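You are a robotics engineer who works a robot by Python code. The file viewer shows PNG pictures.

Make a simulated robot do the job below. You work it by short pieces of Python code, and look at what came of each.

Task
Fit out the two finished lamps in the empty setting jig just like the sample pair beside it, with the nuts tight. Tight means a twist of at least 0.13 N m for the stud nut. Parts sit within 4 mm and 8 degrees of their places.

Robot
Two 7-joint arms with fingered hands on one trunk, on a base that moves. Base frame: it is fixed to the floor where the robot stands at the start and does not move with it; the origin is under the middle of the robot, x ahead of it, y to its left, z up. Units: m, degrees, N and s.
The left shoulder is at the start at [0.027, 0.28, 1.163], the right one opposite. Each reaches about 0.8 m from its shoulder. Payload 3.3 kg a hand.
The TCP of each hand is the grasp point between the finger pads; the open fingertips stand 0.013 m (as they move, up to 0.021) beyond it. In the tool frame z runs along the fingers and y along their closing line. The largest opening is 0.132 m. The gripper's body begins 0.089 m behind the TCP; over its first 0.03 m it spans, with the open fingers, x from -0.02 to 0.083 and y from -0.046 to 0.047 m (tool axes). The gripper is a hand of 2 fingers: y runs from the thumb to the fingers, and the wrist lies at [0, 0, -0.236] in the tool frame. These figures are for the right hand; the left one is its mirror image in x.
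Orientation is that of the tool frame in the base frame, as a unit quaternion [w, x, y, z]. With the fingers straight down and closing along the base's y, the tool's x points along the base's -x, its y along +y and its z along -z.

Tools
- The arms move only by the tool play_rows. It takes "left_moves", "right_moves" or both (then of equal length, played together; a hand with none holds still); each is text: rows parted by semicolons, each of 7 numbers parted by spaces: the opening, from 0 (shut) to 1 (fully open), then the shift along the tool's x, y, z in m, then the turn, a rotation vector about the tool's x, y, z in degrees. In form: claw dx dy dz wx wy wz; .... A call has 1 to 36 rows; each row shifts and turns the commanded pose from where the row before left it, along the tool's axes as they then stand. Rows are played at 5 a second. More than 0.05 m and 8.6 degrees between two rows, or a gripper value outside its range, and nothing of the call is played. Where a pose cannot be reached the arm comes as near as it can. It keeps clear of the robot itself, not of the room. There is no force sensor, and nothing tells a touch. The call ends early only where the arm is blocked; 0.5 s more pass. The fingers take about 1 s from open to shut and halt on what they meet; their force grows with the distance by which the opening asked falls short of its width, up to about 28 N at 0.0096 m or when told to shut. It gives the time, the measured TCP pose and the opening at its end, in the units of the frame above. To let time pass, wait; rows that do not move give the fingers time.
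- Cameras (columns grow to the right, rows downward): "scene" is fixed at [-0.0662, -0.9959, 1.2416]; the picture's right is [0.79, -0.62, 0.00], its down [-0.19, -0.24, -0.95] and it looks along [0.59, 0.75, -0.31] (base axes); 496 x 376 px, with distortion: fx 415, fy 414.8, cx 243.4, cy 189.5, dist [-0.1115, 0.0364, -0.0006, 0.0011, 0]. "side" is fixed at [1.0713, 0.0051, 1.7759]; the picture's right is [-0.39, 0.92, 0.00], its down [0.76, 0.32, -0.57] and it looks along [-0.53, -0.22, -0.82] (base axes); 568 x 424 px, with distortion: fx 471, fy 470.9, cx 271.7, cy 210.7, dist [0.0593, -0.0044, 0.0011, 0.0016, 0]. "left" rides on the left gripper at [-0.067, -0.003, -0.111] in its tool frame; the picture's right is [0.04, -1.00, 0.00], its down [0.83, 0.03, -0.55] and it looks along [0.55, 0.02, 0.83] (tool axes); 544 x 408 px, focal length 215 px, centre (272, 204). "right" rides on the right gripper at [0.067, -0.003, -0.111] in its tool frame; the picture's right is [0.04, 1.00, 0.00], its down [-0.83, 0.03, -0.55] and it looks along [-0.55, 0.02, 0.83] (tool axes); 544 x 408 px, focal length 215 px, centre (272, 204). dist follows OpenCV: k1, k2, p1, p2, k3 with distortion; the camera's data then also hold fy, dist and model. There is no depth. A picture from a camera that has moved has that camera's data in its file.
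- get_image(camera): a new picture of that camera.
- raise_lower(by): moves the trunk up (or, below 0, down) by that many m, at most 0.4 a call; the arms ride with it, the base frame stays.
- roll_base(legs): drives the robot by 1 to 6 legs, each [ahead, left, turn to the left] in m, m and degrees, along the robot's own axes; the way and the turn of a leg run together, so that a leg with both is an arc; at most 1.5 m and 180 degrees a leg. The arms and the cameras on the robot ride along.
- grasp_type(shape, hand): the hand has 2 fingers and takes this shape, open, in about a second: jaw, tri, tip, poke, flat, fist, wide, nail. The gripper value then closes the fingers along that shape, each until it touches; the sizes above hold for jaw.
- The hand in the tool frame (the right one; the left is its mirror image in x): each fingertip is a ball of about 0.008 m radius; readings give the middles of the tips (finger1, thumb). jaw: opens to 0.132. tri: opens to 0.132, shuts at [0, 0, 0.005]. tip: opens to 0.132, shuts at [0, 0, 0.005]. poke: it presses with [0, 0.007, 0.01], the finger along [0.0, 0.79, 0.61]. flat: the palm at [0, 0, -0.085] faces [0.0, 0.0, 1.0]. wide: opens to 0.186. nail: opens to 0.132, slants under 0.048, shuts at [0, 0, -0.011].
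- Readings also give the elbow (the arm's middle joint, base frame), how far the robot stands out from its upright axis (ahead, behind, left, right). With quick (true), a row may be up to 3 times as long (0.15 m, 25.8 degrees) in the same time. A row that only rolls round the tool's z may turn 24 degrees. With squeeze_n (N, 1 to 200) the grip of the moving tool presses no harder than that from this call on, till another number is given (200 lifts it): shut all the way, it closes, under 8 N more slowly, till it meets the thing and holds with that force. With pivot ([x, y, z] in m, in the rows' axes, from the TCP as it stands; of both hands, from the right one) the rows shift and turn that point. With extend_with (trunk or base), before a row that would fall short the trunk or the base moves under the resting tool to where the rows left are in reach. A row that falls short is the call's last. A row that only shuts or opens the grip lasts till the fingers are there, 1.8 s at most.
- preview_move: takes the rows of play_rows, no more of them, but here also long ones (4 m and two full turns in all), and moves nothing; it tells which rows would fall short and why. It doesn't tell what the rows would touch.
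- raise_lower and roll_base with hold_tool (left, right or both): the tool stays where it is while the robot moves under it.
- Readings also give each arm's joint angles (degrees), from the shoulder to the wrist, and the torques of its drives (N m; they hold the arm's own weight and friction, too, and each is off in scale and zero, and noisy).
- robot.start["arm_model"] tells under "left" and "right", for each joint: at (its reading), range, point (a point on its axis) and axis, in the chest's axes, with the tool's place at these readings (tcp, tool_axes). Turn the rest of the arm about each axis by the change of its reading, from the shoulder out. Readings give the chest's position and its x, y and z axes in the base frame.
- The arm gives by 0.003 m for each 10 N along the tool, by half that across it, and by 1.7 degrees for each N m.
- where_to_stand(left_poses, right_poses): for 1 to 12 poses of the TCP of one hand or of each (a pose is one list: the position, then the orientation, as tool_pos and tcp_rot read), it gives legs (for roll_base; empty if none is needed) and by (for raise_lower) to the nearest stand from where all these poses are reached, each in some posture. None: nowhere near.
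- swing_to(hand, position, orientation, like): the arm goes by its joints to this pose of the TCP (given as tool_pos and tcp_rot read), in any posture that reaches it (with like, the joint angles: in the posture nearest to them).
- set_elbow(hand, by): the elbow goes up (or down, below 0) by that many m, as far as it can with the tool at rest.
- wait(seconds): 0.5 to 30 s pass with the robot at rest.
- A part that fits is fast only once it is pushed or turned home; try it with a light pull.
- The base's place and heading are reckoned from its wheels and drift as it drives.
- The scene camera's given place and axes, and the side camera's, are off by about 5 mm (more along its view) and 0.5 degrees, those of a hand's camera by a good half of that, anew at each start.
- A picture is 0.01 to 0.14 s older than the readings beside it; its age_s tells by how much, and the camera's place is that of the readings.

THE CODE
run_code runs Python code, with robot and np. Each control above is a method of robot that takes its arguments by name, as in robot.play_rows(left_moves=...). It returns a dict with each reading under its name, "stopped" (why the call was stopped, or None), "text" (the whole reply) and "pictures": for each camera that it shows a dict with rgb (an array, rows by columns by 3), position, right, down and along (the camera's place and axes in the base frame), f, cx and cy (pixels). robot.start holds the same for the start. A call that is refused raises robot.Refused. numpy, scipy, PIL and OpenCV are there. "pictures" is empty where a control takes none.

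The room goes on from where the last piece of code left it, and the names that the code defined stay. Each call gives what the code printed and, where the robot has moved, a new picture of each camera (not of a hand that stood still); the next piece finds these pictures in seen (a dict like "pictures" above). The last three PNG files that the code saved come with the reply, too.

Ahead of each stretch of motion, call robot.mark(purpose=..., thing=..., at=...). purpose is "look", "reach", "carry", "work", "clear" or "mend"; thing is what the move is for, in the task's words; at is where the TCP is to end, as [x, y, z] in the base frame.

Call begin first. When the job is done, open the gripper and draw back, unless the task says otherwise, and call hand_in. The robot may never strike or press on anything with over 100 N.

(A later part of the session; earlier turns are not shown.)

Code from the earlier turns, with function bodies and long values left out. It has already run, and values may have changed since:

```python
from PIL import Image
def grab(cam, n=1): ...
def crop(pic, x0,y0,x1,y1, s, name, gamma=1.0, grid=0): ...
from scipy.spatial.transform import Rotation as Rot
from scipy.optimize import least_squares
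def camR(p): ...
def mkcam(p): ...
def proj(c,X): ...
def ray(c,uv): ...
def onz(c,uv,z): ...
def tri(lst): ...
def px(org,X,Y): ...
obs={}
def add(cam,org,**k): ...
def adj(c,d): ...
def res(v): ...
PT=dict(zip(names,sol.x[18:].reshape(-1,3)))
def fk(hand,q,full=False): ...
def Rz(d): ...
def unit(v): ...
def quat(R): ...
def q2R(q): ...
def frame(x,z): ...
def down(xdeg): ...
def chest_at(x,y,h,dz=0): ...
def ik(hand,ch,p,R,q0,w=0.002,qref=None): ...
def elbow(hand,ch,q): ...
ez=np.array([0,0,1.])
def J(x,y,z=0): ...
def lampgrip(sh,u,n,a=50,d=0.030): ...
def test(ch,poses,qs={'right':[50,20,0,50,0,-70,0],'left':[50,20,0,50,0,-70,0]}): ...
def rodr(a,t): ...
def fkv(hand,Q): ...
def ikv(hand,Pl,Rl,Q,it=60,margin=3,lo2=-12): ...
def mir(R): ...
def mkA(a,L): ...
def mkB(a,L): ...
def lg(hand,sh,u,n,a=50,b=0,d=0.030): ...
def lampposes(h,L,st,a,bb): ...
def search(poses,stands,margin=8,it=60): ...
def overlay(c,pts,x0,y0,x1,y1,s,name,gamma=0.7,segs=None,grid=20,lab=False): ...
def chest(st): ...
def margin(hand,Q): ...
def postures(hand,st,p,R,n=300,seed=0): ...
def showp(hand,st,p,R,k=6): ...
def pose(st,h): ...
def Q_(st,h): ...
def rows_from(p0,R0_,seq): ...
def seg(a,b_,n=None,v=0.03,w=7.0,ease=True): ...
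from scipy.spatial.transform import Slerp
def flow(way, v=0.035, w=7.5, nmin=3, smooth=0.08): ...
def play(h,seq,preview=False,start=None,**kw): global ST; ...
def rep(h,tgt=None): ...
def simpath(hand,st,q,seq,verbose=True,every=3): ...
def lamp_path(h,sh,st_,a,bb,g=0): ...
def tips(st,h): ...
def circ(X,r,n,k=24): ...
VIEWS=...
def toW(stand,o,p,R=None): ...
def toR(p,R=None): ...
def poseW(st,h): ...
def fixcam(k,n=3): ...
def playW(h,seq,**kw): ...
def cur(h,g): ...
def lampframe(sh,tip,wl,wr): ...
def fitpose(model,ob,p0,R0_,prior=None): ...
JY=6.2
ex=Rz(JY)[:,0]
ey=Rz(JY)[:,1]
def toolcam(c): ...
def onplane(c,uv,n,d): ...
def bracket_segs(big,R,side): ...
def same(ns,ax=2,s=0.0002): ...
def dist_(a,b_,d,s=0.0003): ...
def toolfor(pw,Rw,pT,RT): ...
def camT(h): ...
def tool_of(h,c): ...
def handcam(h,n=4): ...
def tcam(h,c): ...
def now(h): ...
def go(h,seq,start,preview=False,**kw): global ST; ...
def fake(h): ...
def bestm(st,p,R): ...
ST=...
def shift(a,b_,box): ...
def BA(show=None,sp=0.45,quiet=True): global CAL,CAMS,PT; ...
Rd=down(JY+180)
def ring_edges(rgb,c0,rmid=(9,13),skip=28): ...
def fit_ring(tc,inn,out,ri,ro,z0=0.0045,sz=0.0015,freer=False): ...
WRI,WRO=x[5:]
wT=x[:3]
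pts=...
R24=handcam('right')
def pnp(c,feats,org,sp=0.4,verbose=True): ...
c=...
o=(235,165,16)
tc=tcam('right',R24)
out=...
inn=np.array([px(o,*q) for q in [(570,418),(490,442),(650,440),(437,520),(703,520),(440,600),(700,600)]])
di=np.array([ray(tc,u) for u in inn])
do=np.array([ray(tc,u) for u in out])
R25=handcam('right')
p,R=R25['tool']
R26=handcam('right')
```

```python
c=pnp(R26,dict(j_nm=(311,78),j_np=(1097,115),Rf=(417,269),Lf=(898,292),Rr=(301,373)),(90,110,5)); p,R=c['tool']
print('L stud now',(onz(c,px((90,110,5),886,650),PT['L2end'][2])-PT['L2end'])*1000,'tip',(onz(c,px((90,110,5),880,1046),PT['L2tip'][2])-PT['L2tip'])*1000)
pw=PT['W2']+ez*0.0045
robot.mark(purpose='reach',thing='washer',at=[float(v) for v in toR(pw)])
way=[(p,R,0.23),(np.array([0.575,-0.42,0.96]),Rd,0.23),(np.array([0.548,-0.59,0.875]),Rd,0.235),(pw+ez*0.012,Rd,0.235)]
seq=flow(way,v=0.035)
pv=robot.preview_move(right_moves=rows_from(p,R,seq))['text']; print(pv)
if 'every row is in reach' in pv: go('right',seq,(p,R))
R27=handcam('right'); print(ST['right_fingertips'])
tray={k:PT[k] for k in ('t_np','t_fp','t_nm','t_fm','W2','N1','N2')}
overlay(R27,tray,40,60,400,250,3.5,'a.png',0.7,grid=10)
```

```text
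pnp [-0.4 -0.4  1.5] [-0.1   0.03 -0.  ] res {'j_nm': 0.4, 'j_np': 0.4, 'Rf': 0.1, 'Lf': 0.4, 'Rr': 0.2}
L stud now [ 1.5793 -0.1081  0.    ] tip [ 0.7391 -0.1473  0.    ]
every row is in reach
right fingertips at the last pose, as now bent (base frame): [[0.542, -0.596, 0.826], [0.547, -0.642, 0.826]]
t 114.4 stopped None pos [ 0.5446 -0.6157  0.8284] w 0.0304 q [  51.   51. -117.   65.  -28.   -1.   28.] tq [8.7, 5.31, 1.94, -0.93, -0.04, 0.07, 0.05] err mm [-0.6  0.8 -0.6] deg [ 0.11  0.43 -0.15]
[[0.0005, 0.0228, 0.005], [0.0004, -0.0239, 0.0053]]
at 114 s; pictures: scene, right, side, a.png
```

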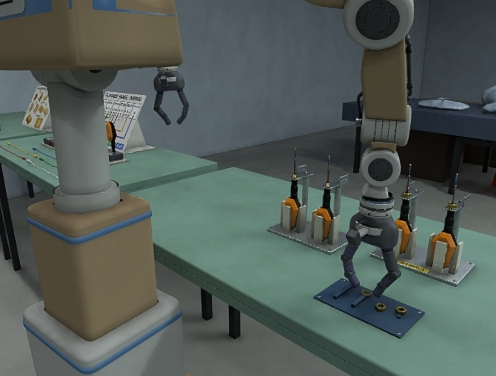

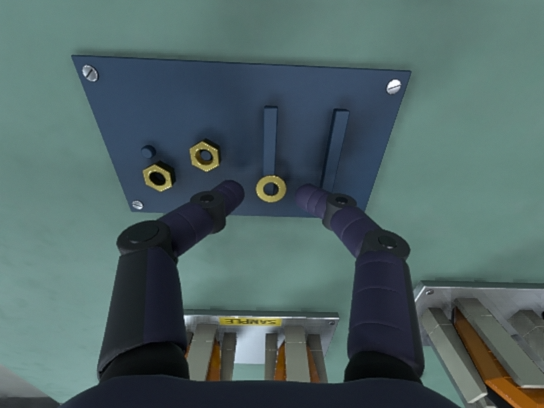

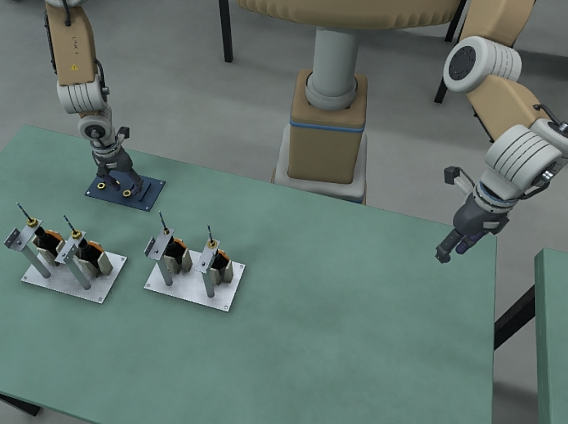

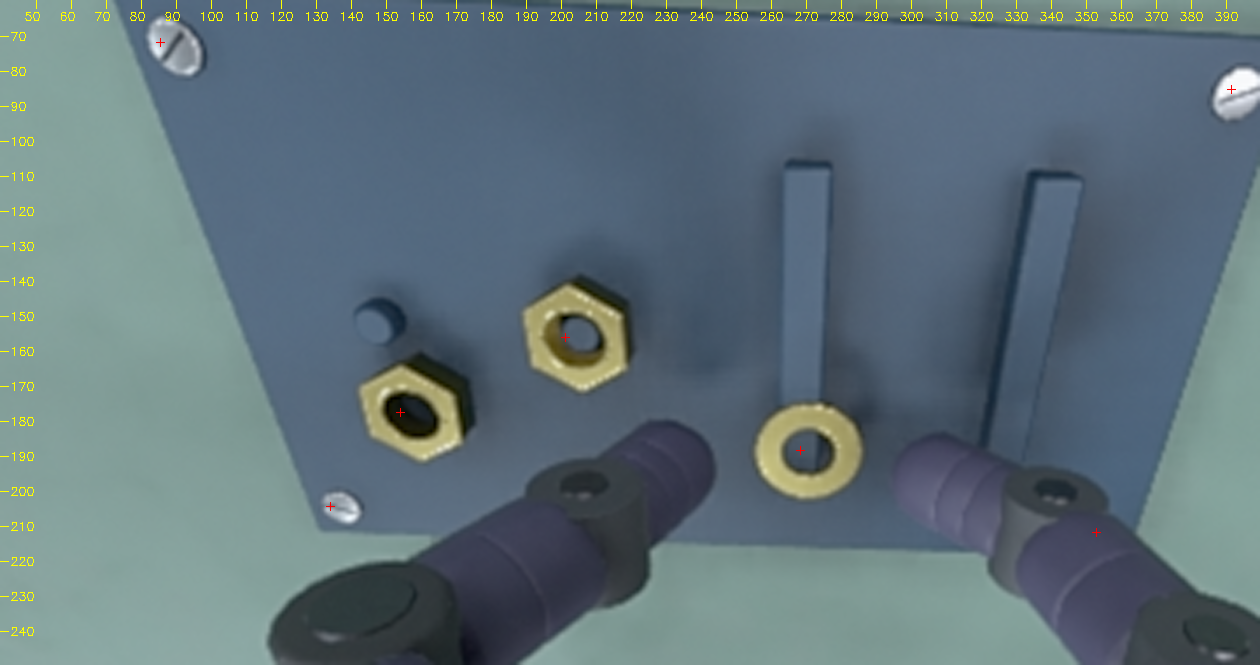

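```python
VIEWS['R27']=dict(c=R27['raw'],kind='right',stand=2)
add('R27',(40,60,3.5),t_nm=(176,45),t_np=(1238,93),t_fm=(341,507),W2=(808,451),N1=(575,337),N2=(412,413))
BA(['W2','N1','N2'])
p,R=tool_of('right',CAMS['R27']); pw=PT['W2']+ez*0.0048-Rd[:,1]*0.0003; print((pw-p)*1000)
go('right',[(p+(pw-p)*t,Rd,0.235) for t in (0.25,0.6,0.88,1.0)],(p,R))
R28=handcam('right'); tc=tcam('right',R28)
x=fit_ring(tc,*ring_edges(R28['rgb'],(270,196)),WRI,WRO)
overlay(tc,[np.array([0,0,0.0043])],200,160,340,235,9,'a.png',0.6,[circ(np.array([0,0,0.0045]),0.010,ez)],grid=10)
```

```text
cost 120.5 n 1116 right [ 1.8 -3.4  0.3] [ 0.1  -0.02 -0.1 ] st2 [-1.9  0.5] 0.17
R1 rms 0.24 [ 0.05 -0.21  0.21  0.11  0.05  0.  ] [('t_fm', [1.1, -0.1])]
R8 rms 0.47 [-0.13  0.3   0.07 -0.07 -0.04 -0.02] [('pinL', [0.7, 1.3])]
R23 rms 0.22 [-0.96  0.02  0.02  0.02  0.08  0.11] []
R27 rms 0.12 [-0.89 -0.06 -0.42  0.01 -0.09 -0.02] []
W2 [ 0.5451 -0.6163  0.8127]
N1 [ 0.5294 -0.6599  0.8112]
N2 [ 0.5489 -0.6905  0.8112]
[  0.5573   0.3978 -11.2202]
t 115.5 stopped None pos [ 0.5451 -0.6161  0.8181] w 0.0304 q [  49.   49. -117.   62.  -26.   -0.   28.] tq [8.09, 5.84, 1.57, -0.42, 0.09, 0.01, 0.02] err mm [-0.   0.5  0.6] deg [ 0.19 -0.29 -0.17]
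ring [0.6  0.25 5.26] [ 0.7 -0.2] [5.06 9.99] rms 0.25
at 116 s; pictures: scene, right, side, a.png
```

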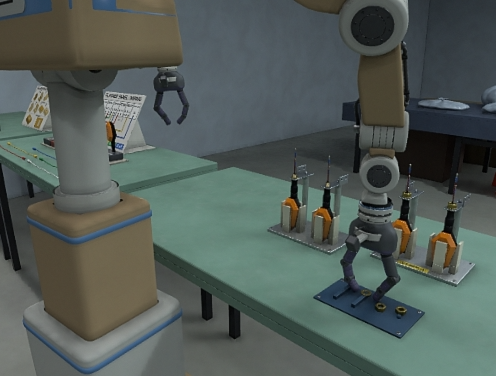

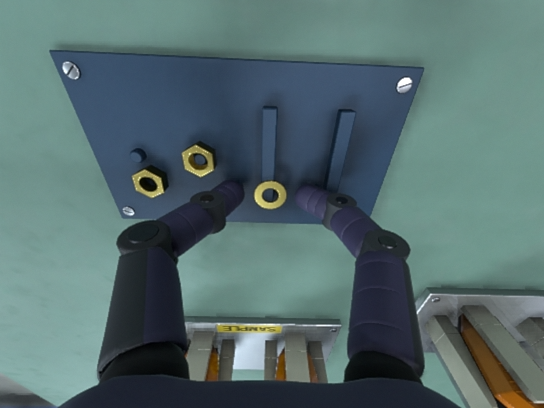

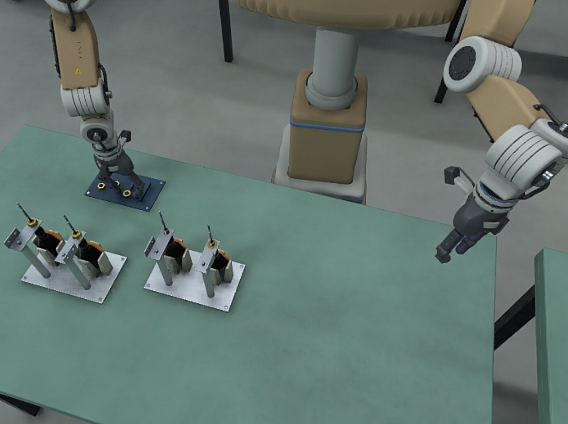

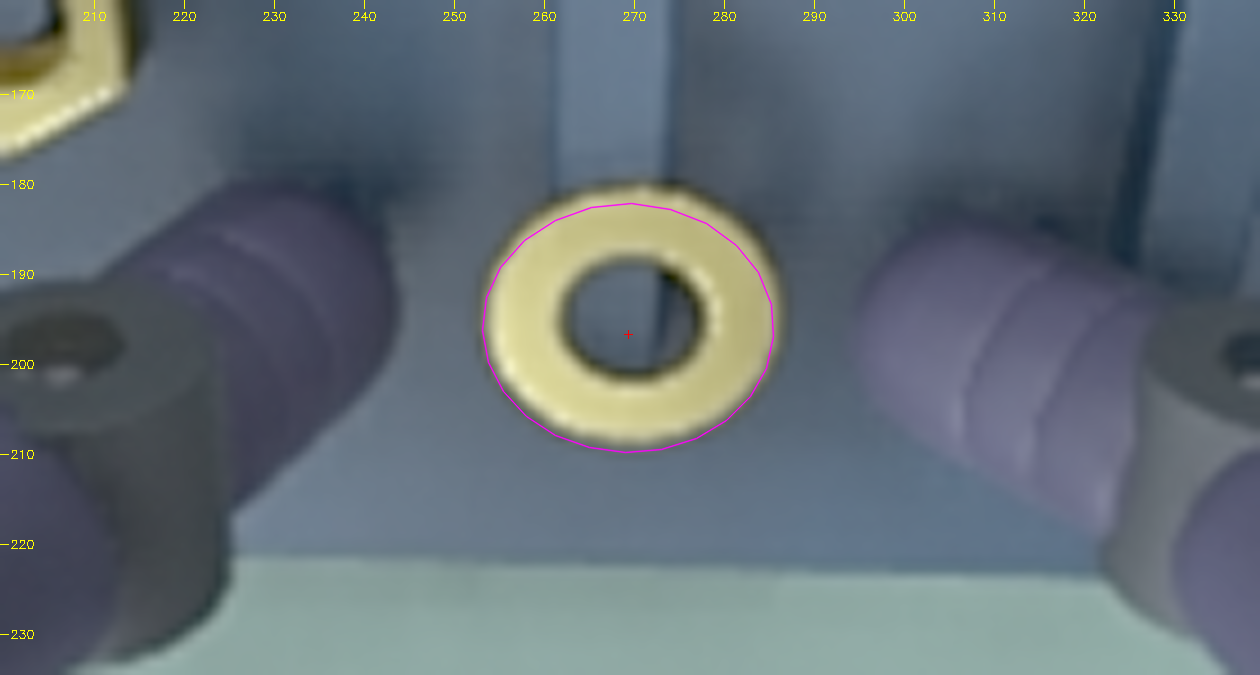

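```python
p,R=R28['tool']
go('right',[(p,R,0)],(p,R),squeeze_n=6)
robot.mark(purpose='carry',thing='washer',at=[float(v) for v in toR(PT['R2end']+ez*0.003)])
wT=np.array([-0.0003,0.0005,0.0046]); ph=PT['R2tip']+ez*0.011-Rd@wT
lift=[(p+ez*t,R,0) for t in (0.003,0.009,0.017)]
way=[lift[-1],(np.array([0.555,-0.59,0.89]),Rd,0),(np.array([0.595,-0.46,1.015]),Rd,0),(ph-ex*0.04+ez*0.002-ey*0.008,Rd,0),(ph,Rd,0)]
seq=lift+flow(way,v=0.035)
pv=robot.preview_move(right_moves=rows_from(p,R,seq))['text']; print(pv, ST['right_width'])
if 'every row is in reach' in pv and 0.015<ST['right_width']<0.023: go('right',seq,(p,R))
R29=handcam('right'); tc=tcam('right',R29)
x=fit_ring(tc,*ring_edges(R29['rgb'],(270.3,197),skip=35),WRI,WRO)
overlay(R29,pts,220,70,450,250,5.5,'a.png',0.7,None,grid=10)
overlay(tc,[],235,165,305,225,16,'b.png',0.7,[circ(x[:3],0.005,ez),circ(x[:3],0.010,ez)],grid=10)
```

```text
t 116.7 stopped None pos [ 0.5448 -0.6161  0.8183] w 0.0172 q [  49.   49. -117.   62.  -27.   -0.   28.] tq [8.73, 6.18, 1.44, 0.11, -0.03, 0.0, 0.03] err mm [-0.3 -0.   0.3] deg [-0.01  0.02  0.  ]
every row is in reach
right fingertips at the last pose, as now bent (base frame): [[0.67, -0.384, 1.033], [0.674, -0.415, 1.034]] 0.0172
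t 120.9 stopped None pos [ 0.6715 -0.3972  1.0351] w 0.0000 q [  84.   30. -107.   72.  -70.    1.   51.] tq [14.3, 0.17, 4.37, -0.33, 0.12, -0.01, 0.05] err mm [-0.9  2.  -3.1] deg [-0.34  0.03  0.03]
Traceback (most recent call last):
  File "code95", line 12, in <module>
    x=fit_ring(tc,*ring_edges(R29['rgb'],(270.3,197),skip=35),WRI,WRO)
  File "code83", line 26, in fit_ring
    s=least_squares(f,[0,0,z0,0,0,ri,ro],x_scale=[.001]*3+[.05]*2+[.001]*2,loss='soft_l1'); print('ring',(s.x[:3]*1000).round(2),np.degrees(s.x[3:5]).round(1),(s.x[5:]*1000).round(2),'rms',np.sqrt((s.fun**2).mean()).round(2)); return s.x
  File "code83", line 23, in f
    X=tc['pos']+d*(((x[:3]-tc['pos'])@n)/(d@n))[:,None]; r.append((np.linalg.norm(X-x[:3],axis=1)-rad)/0.0003)
                                          ~^~
ValueError: matmul: Input operand 1 has a mismatch in its core dimension 0, with gufunc signature (n?,k),(k,m?)->(n?,m?) (size 3 is different from 0)
at 121 s; pictures: scene, right, side
```

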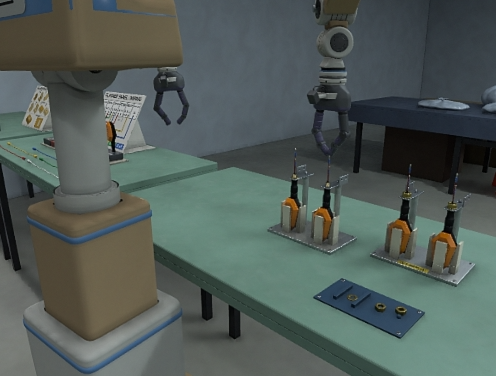

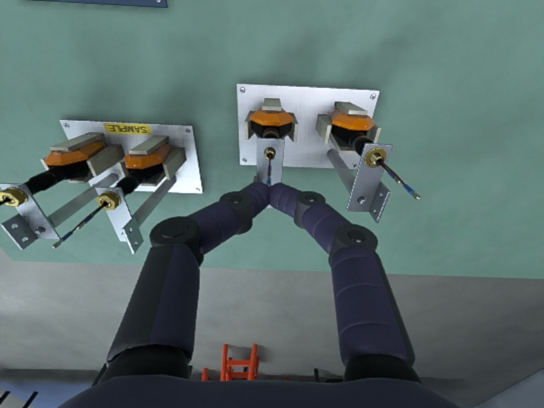

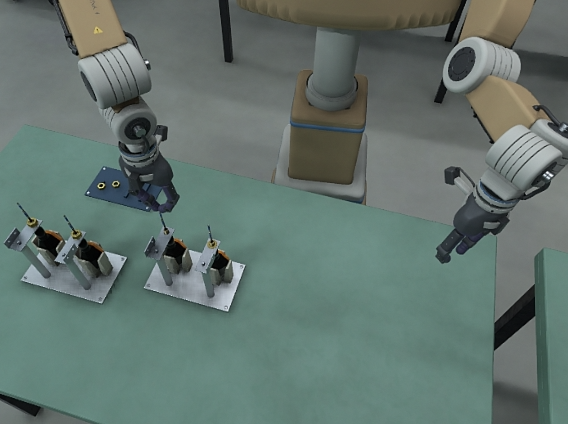

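```python
S29=fixcam('S',4); D29=fixcam('D')
overlay(S29,{k:PT[k] for k in ('W1','W2','N1','N2')},322,275,392,320,17,'a.png',0.7,grid=10)
Image.fromarray(np.hstack([overlay(S29,[PT['R2tip']],310,135,350,195,14,None,0.6,None,grid=10),overlay(D29,[PT['R2tip']],140,185,180,245,14,None,0.6,None,grid=10)])).save('b.png')
overlay(R29,pts,220,70,450,250,5.5,'c.png',0.7,None,grid=10)
print(ST['right_fingertips'])
```

```text
[[0.0002, 0.006, 0.0054], [0.0, -0.0077, 0.0039]]
at 121 s; pictures: a.png, b.png, c.png
```

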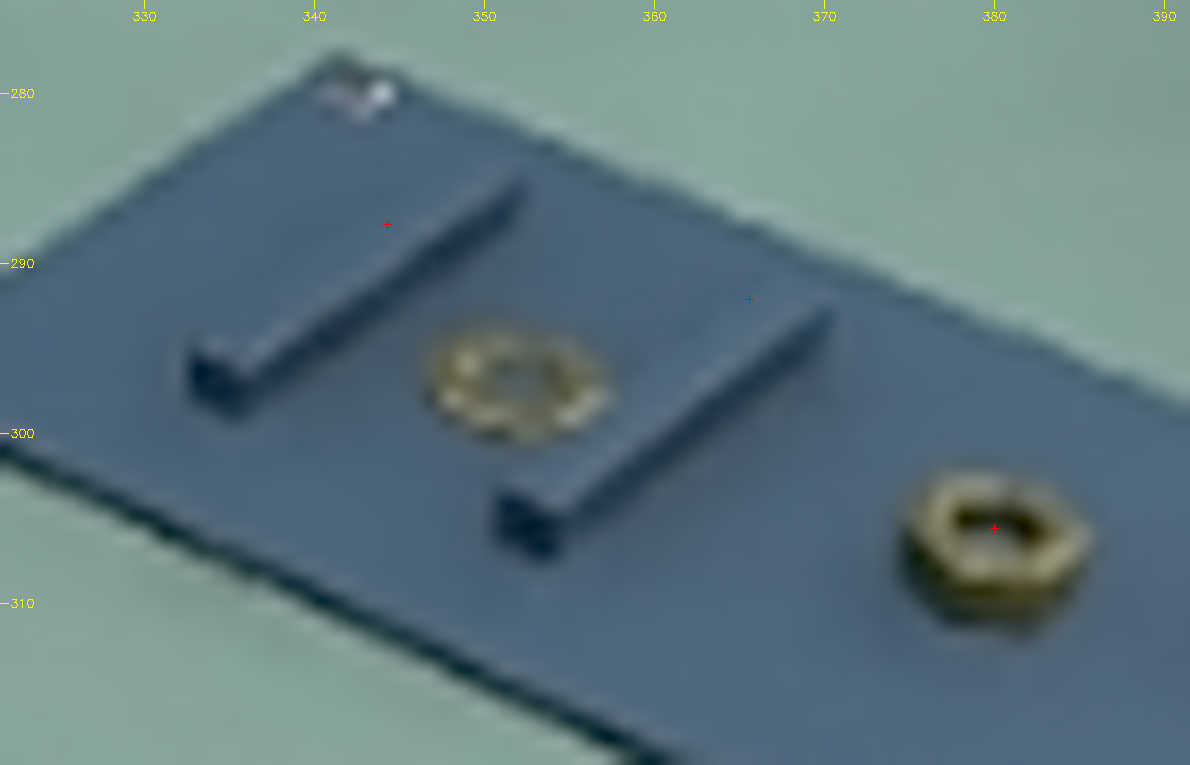

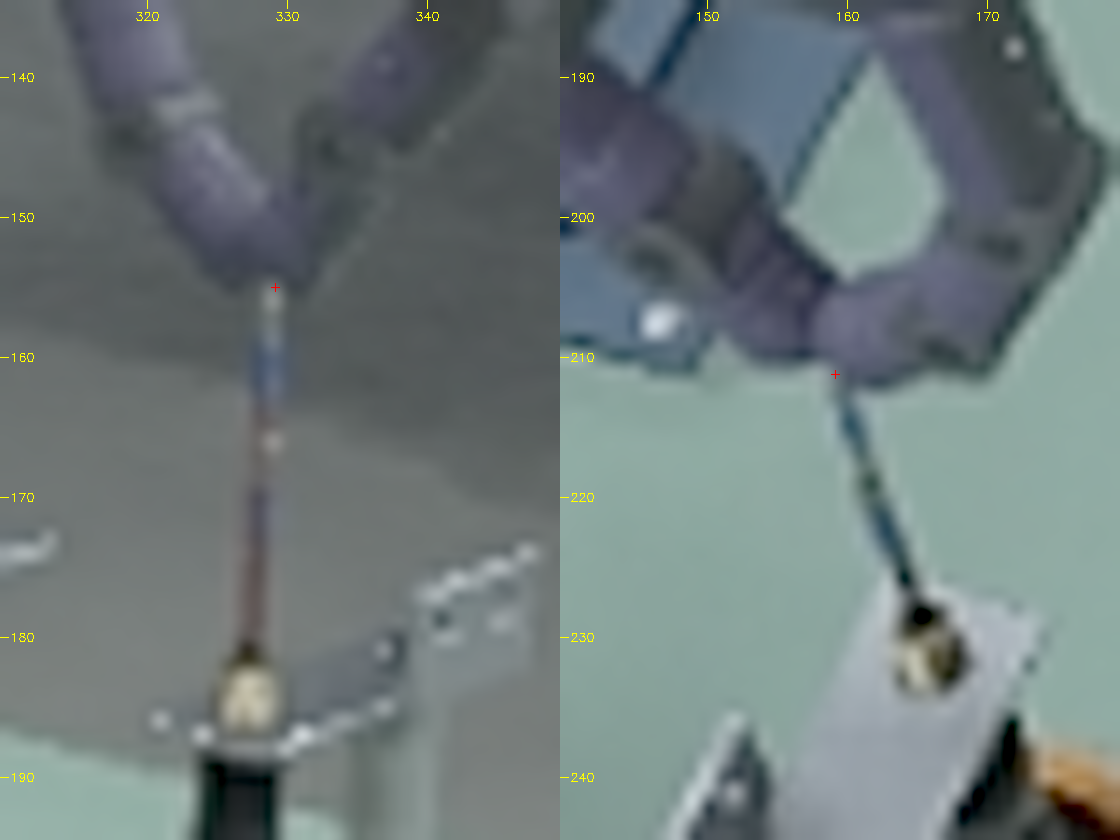

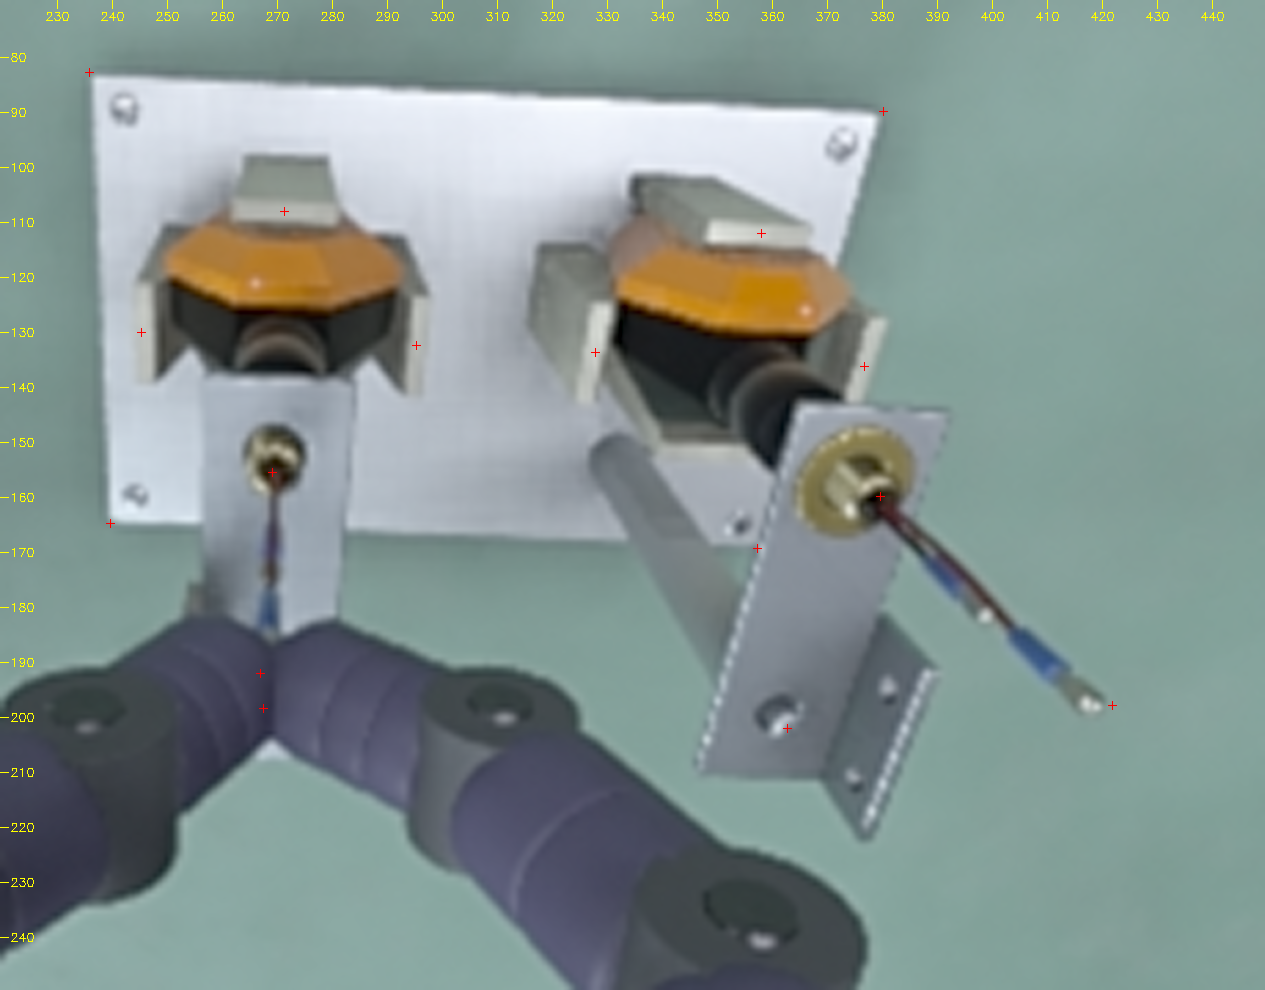

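```python
VIEWS['R29']=dict(c=R29['raw'],kind='right',stand=2)
add('R29',(220,70,5.5),j_nm=(90,73),j_np=(880,115),j_fm=(111,521),Rf=(285,211),Rr=(146,333),Rl=(416,346),Lf=(757,233),Lr=(594,352),pinL=(784,723),R2end=(273,471),L3end=(876,497),L3tip=(1092,705))
add('R26',(90,110,5),j_nm=(311,78),j_np=(1097,115),Rf=(417,269),Lf=(898,292),Rr=(301,373),L3end=(886,650),L3tip=(880,1046)); VIEWS['R26']=dict(c=R26['raw'],kind='right',stand=2)
ZTRAY=0.8035
Wd=onz(CAMS['S'],px((322,275,17),516,384),ZTRAY+0.0016); print(Wd,Rz(-JY)@(Wd-PT['W1']),Rz(-JY)@(Wd-PT['W2']))
Rn=down(JY+90); p,R=R29['tool']
robot.mark(purpose='mend',thing='washer',at=[float(v) for v in toR(Wd+ez*0.005)])
sl=Slerp([0,1],Rot.from_matrix([R,Rn]))
way=[(p,R,0),(p+ez*0.008-ex*0.02,R,0.05),(np.array([0.585,-0.48,1.0]),sl(0.35).as_matrix(),0.15),(Wd+ez*0.06,Rn,0.25)]
seq=flow(way,v=0.035)
pv=robot.preview_move(right_moves=rows_from(p,R,seq+seg(way[-1],(Wd,Rn,0.25),3)))['text']; print(pv)
if 'every row is in reach' in pv: go('right',seq,(p,R))
R30=handcam('right')
overlay(R30,tray|{'w':Wd},150,60,400,300,4.5,'a.png',0.7,grid=10)
```

```text
[ 0.5209 -0.6031  0.8051] [-0.0081 -0.0229 -0.0076] [-0.0226  0.0157 -0.0076]
every row is in reach
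right fingertips at the last pose, as now bent (base frame): [[0.527, -0.605, 0.803], [0.514, -0.606, 0.804]]
t 124.9 stopped None pos [ 0.521  -0.6048  0.8678] w 0.0304 q [  49.   61. -104.   83.  -37.  -12.  116.] tq [7.78, 5.79, 2.72, 0.28, -0.04, 0.11, 0.04] err mm [ 0.1 -1.7  2.7] deg [0.15 0.31 0.48]
at 125 s; pictures: scene, right, side, a.png
```

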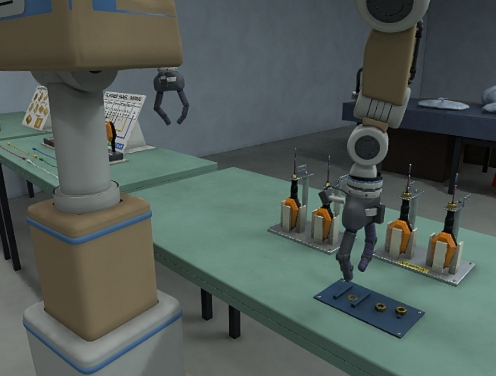

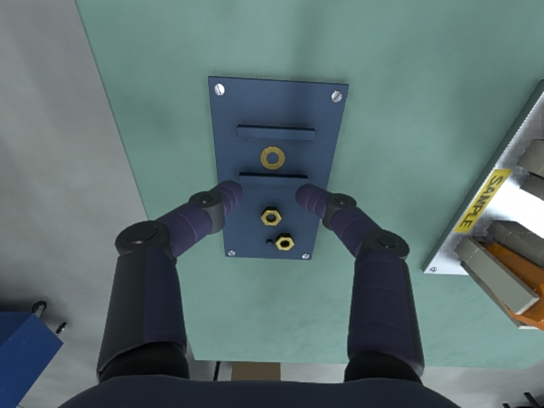

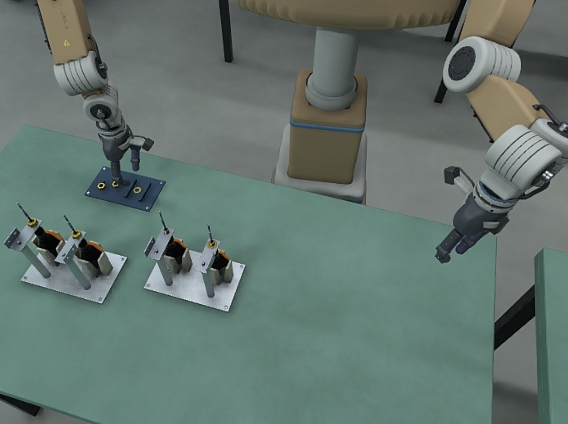

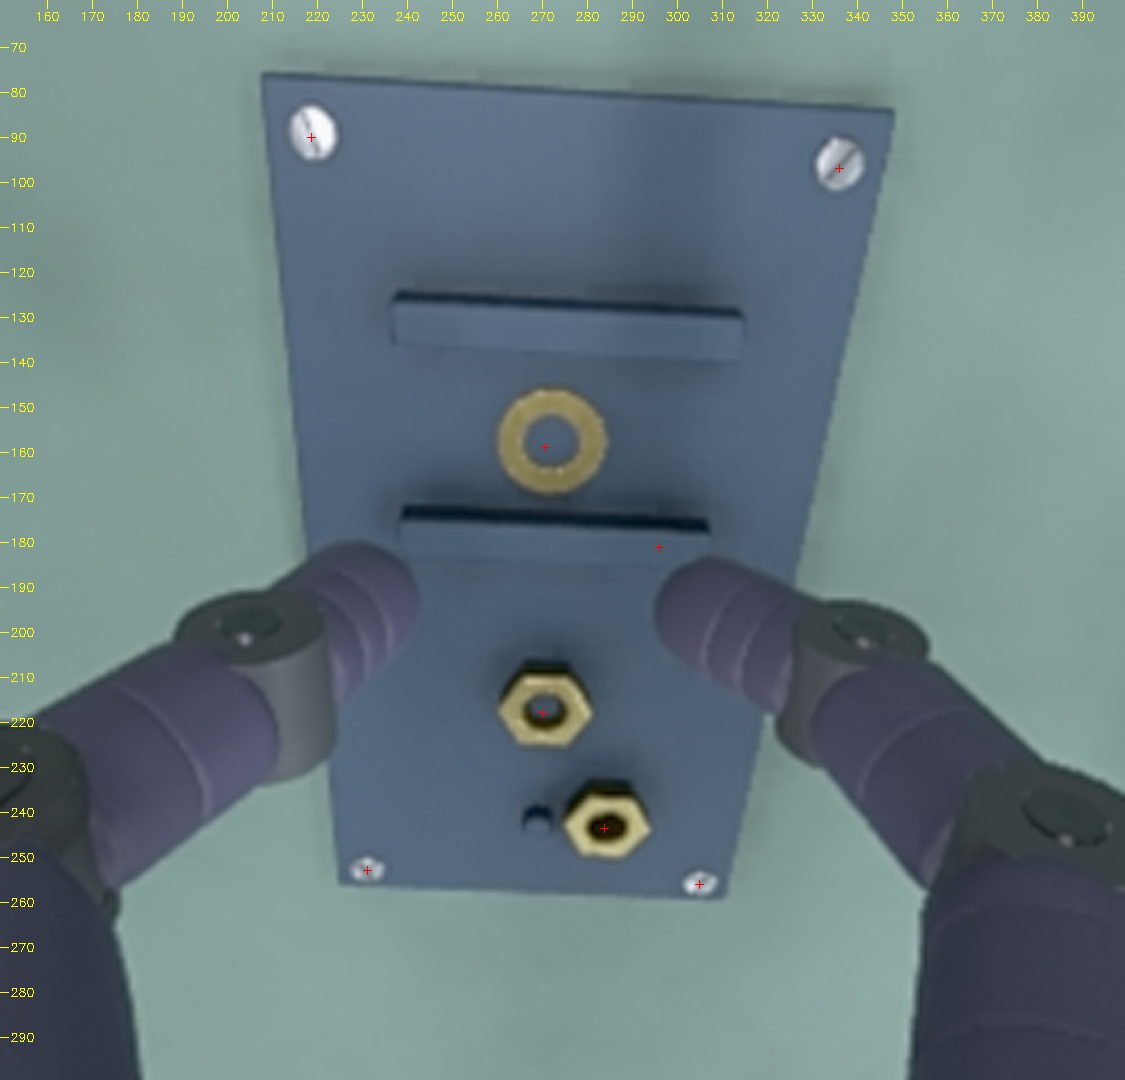

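```python
VIEWS['R30']=dict(c=R30['raw'],kind='right',stand=2)
add('R30',(150,60,4.5),t_np=(313,133),t_fp=(840,164),t_nm=(366,869),t_fm=(700,883),N1=(545,710),N2=(607,825),Wd=(552,441))
add('S',(322,275,17),Wd=(516,384))
D30=fixcam('D'); print(proj(CAMS['D'],Wd))
add('D',(0,0,1),Wd=(137.6,190.2))
obs['Wd'].pop('D')
BA(['Wd','t_np','N1','N2','L3end','L3tip','R2end','R2tip'])
ST=robot.grasp_type(shape='nail',hand='right'); print(ST['right_fingertips'],ST['right_width'],ST['right_shape'])
p,R=tool_of('right',CAMS['R30']); Wd=PT['Wd']
tgt=Wd+ez*0.022
go('right',flow([(p,R,1.0),(tgt+ez*0.02,Rn,0.35),(tgt,Rn,0.23)],v=0.008),(p,R)); print(ST['right_fingertips'])
R31=handcam('right'); S31=fixcam('S')
overlay(R31,tray|{'w':Wd},150,90,400,290,5,'a.png',0.6,grid=10)
overlay(S31,[],322,245,392,320,14,'b.png',0.6,grid=10)
```

```text
[[137.189  189.6136]]
cost 128.0 n 1188 right [ 1.9 -3.2  0.4] [ 0.12 -0.01 -0.1 ] st2 [-2.   0.7] 0.15
R8 rms 0.47 [-0.05  0.22  0.12 -0.07 -0.03 -0.02] [('pinL', [0.7, 1.3])]
R26 rms 0.22 [-0.39 -0.38  1.61 -0.07  0.03  0.  ] []
R30 rms 0.17 [-0.09  0.25  0.18  0.01  0.    0.01] []
Wd [ 0.5219 -0.6023  0.8044]
t_np [ 0.4764 -0.558   0.8041]
N1 [ 0.5295 -0.6599  0.8109]
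N2 [ 0.5489 -0.6906  0.8109]
L3end [ 0.6614 -0.2986  0.9591]
L3tip [ 0.6624 -0.2978  1.0223]
R2end [ 0.6725 -0.3984  0.9579]
R2tip [ 0.6725 -0.3984  1.0226]
[[-0.0001, 0.0726, 0.0058], [0.0007, -0.0729, 0.005]] 0.1229 nail
t 128.0 stopped None pos [ 0.5236 -0.6022  0.8269] w 0.0424 q [  44.   54. -104.   71.  -32.  -10.  114.] tq [7.61, 6.8, 2.15, 0.77, 0.06, -0.01, -0.02] err mm [1.7 0.2 0.5] deg [-0.13 -0.09 -0.11]
[[0.0001, 0.0233, -0.0116], [-0.0001, -0.0278, -0.0102]]
at 128 s; pictures: scene, right, side, a.png, b.png
```

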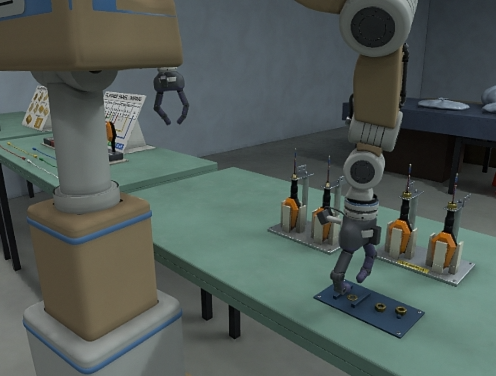

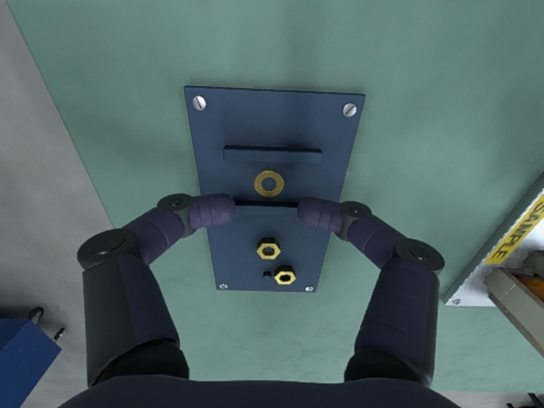

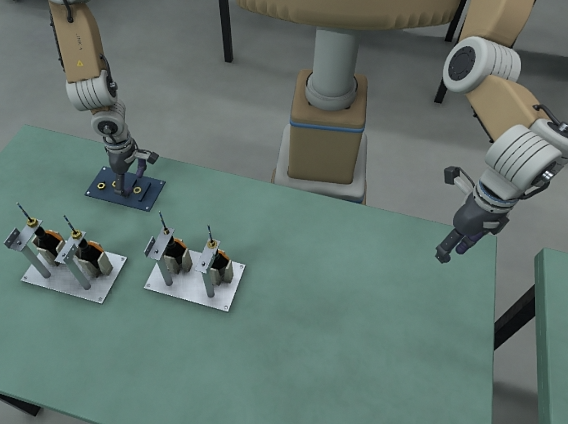

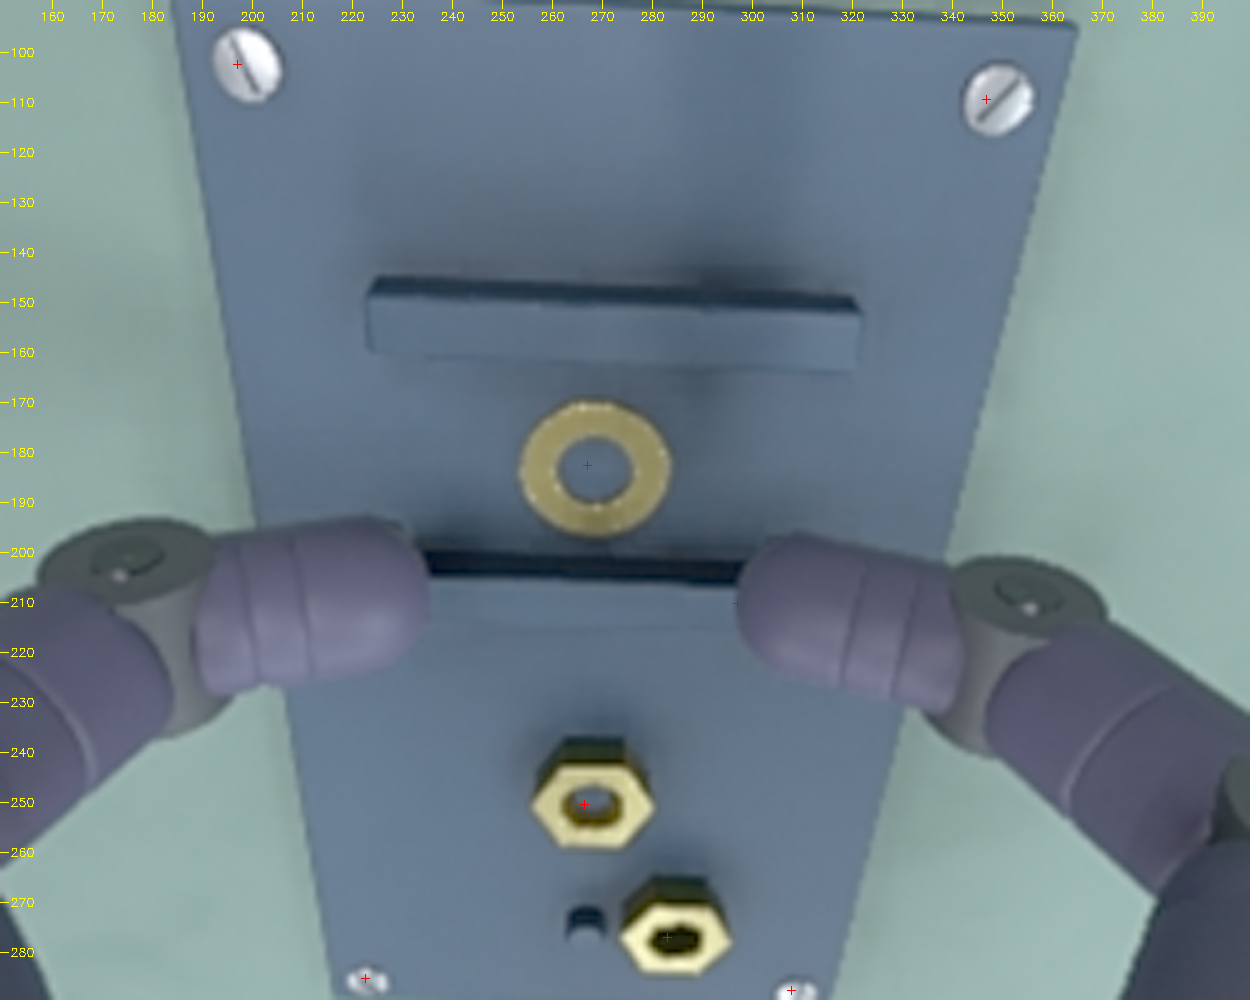

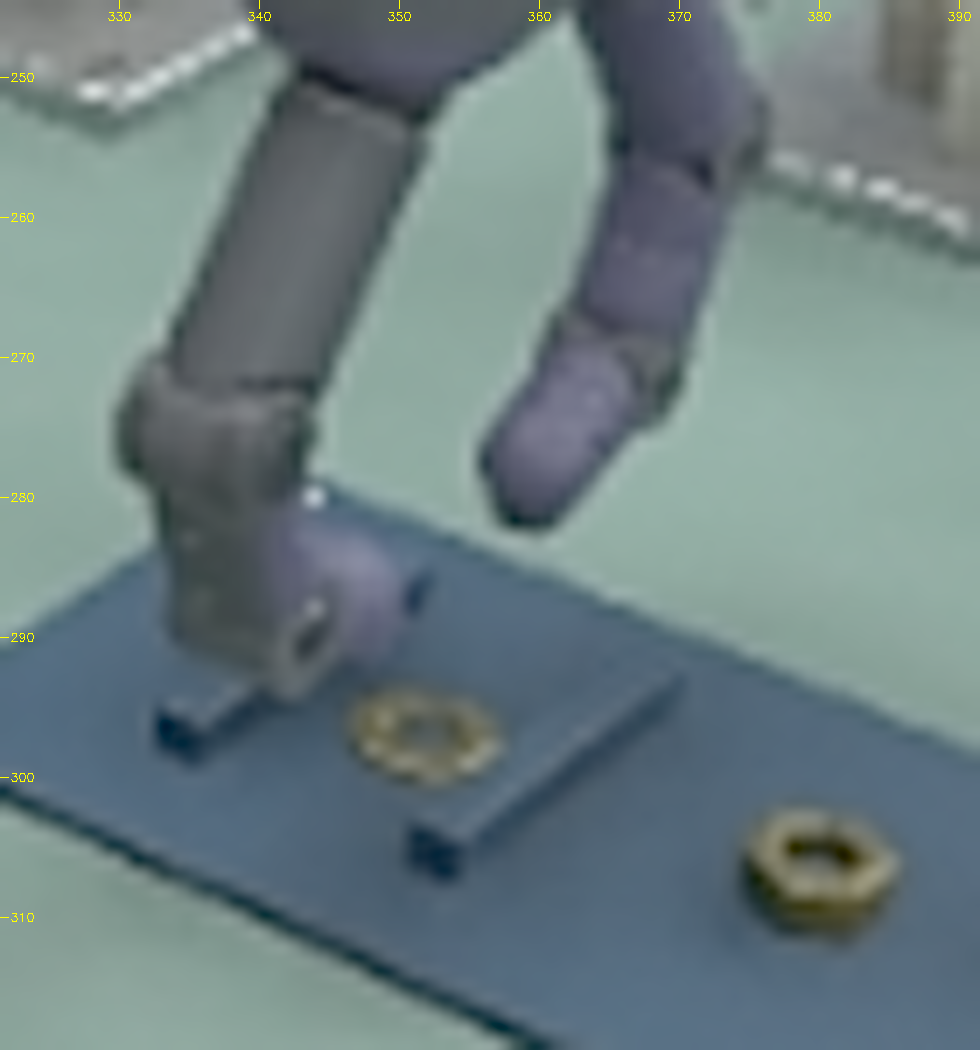

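```python
VIEWS['R31']=dict(c=R31['raw'],kind='right',stand=2)
add('R31',(150,90,5),t_np=(247,65),t_fp=(998,99),t_nm=(367,980),N1=(593,805),N2=(676,939),Wd=(595,468))
BA(['Wd','t_np'])
p,R=tool_of('right',CAMS['R31']); Wd=PT['Wd']; ZTRAY=Wd[2]-0.0016
tgt=Wd+Rn[:,1]*0.0018; tgt[2]=ZTRAY+0.001; print(p,tgt)
go('right',flow([(p,R,0.23),(tgt+ez*0.01,Rn,0.17),(tgt,Rn,0.17)],v=0.008),(p,R)); print(ST['right_fingertips'])
R32=handcam('right'); S32=fixcam('S')
overlay(R32,tray|{'w':Wd},150,100,400,330,5,'a.png',0.6,grid=10)
overlay(S32,[],322,265,392,320,16,'b.png',0.6,grid=10)
```

```text
cost 129.7 n 1206 right [ 1.8 -3.1  0.5] [ 0.12 -0.   -0.12] st2 [-2.1  1. ] 0.13
R8 rms 0.47 [-0.02  0.18  0.15 -0.06 -0.03 -0.01] [('pinL', [0.7, 1.2])]
R30 rms 0.15 [ 0.14  0.31  0.13 -0.    0.03  0.02] []
R31 rms 0.18 [-0.75 -0.36  0.32  0.05 -0.05 -0.03] []
Wd [ 0.5219 -0.6023  0.8044]
t_np [ 0.4764 -0.5581  0.8041]
[ 0.5225 -0.602   0.8263] [ 0.5237 -0.6022  0.8038]
t 129.5 stopped None pos [ 0.5242 -0.6015  0.8051] w 0.0219 q [  41.   50. -104.   63.  -30.   -6.  113.] tq [7.69, 6.98, 1.89, 0.28, 0.12, -0.01, 0.02] err mm [0.5 0.6 1.3] deg [-0.07  0.02 -0.14]
[[0.0, 0.0189, -0.0113], [-0.0004, -0.0196, -0.0104]]
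at 129 s; pictures: scene, right, side, a.png, b.png
```

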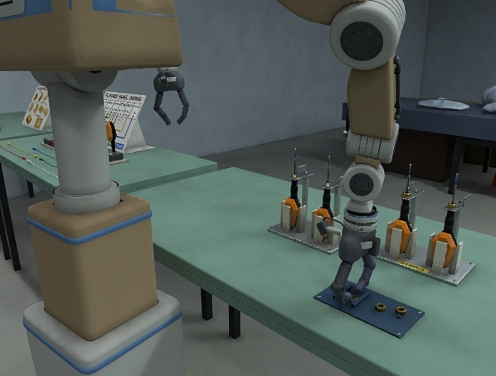

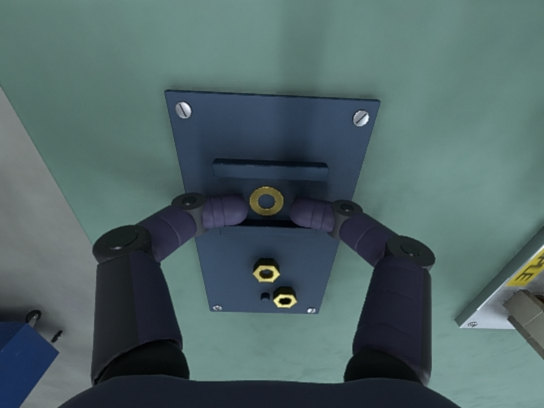

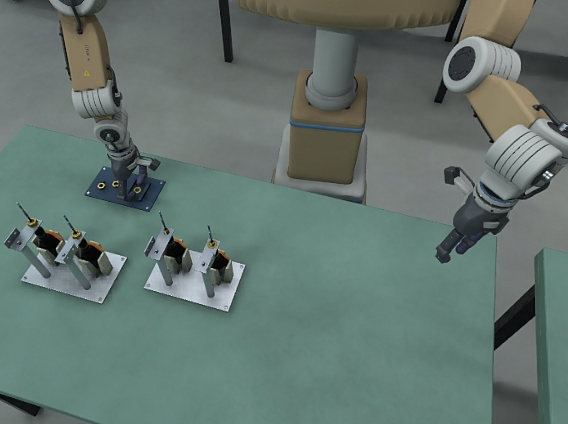

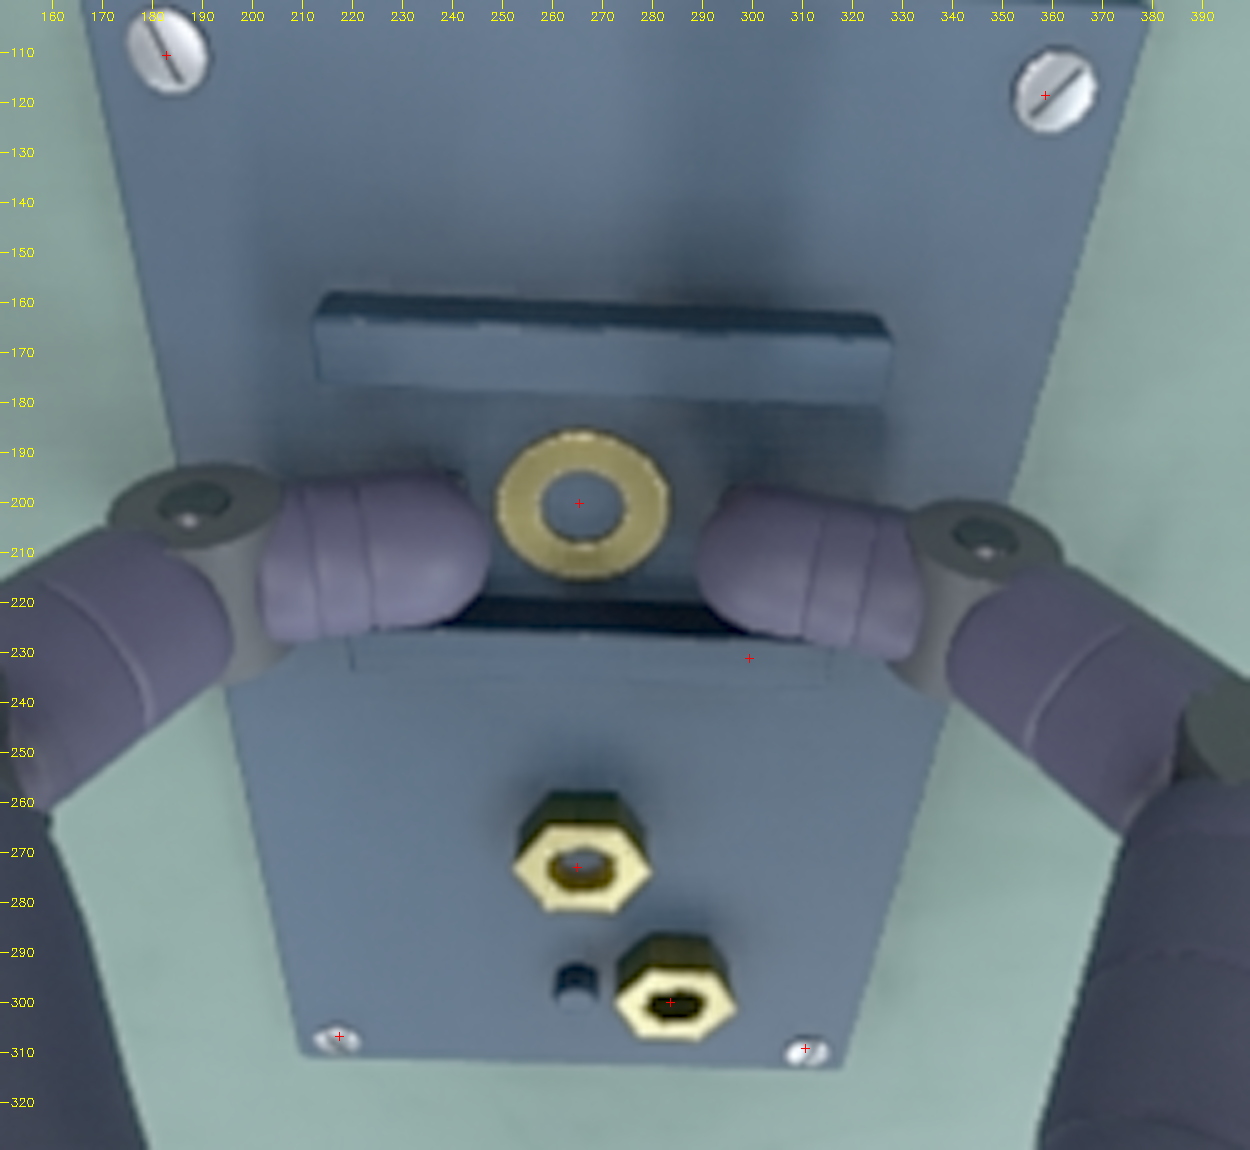

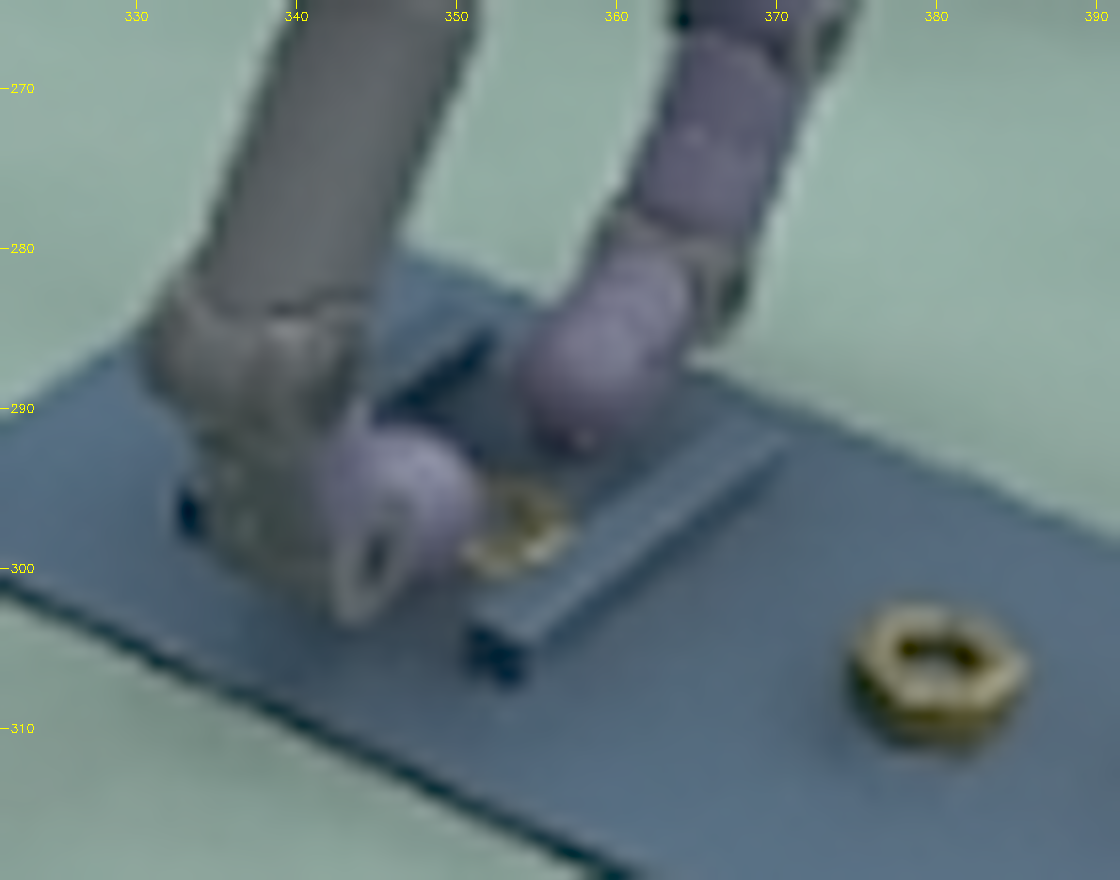

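```python
VIEWS['R32']=dict(c=R32['raw'],kind='right',stand=2)
add('R32',(150,100,5),t_np=(168,50),t_fp=(1055,90),t_nm=(337,1041),t_fm=(807,1053),N1=(583,868),N2=(676,1005),Wd=(583,505))
BA(['Wd','t_np'])
p,R=tool_of('right',CAMS['R32']); Wd=PT['Wd']; print(p,'washer in tool',R.T@(Wd-p)*1000,np.degrees(Rot.from_matrix(R@Rn.T).as_rotvec()))
c=CAMS['R32']
# tray surface from the foot of the ribs and nuts
for nm,top,bot in [('rib',(312,318),(328,290)),('nut',(545,826),(550,791))]:
    zt={'rib':PT['W2'][2]-0.0016,'nut':PT['N1'][2]}[nm]; T=onz(c,px((150,100,5),*top),zt); r=ray(c,px((150,100,5),*bot)); t=((T-c['pos'])[:2]@r[:2])/(r[:2]@r[:2]); print(nm,(c['pos']+t*r)[2])
overlay(tcam('right',R32),[],215,180,320,235,12,'a.png',0.5,grid=10)
```

```text
cost 131.7 n 1226 right [ 1.8 -3.   0.6] [ 0.14  0.01 -0.13] st2 [-2.1  1. ] 0.14
R8 rms 0.47 [-0.01  0.17  0.18 -0.06 -0.03 -0.01] [('pinL', [0.7, 1.3])]
R31 rms 0.14 [-0.65 -0.42  0.18  0.04 -0.04 -0.04] []
R32 rms 0.15 [-0.43 -0.1   0.87  0.09  0.01 -0.02] []
Wd [ 0.5221 -0.6023  0.8045]
t_np [ 0.4767 -0.558   0.8043]
[ 0.5239 -0.6018  0.8042] washer in tool [-0.3131 -1.8671 -0.2962] [ 0.0211  0.0405 -0.1084]
rib 0.8035533623342995
nut 0.8044422053854154
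at 129 s; pictures: a.png
```

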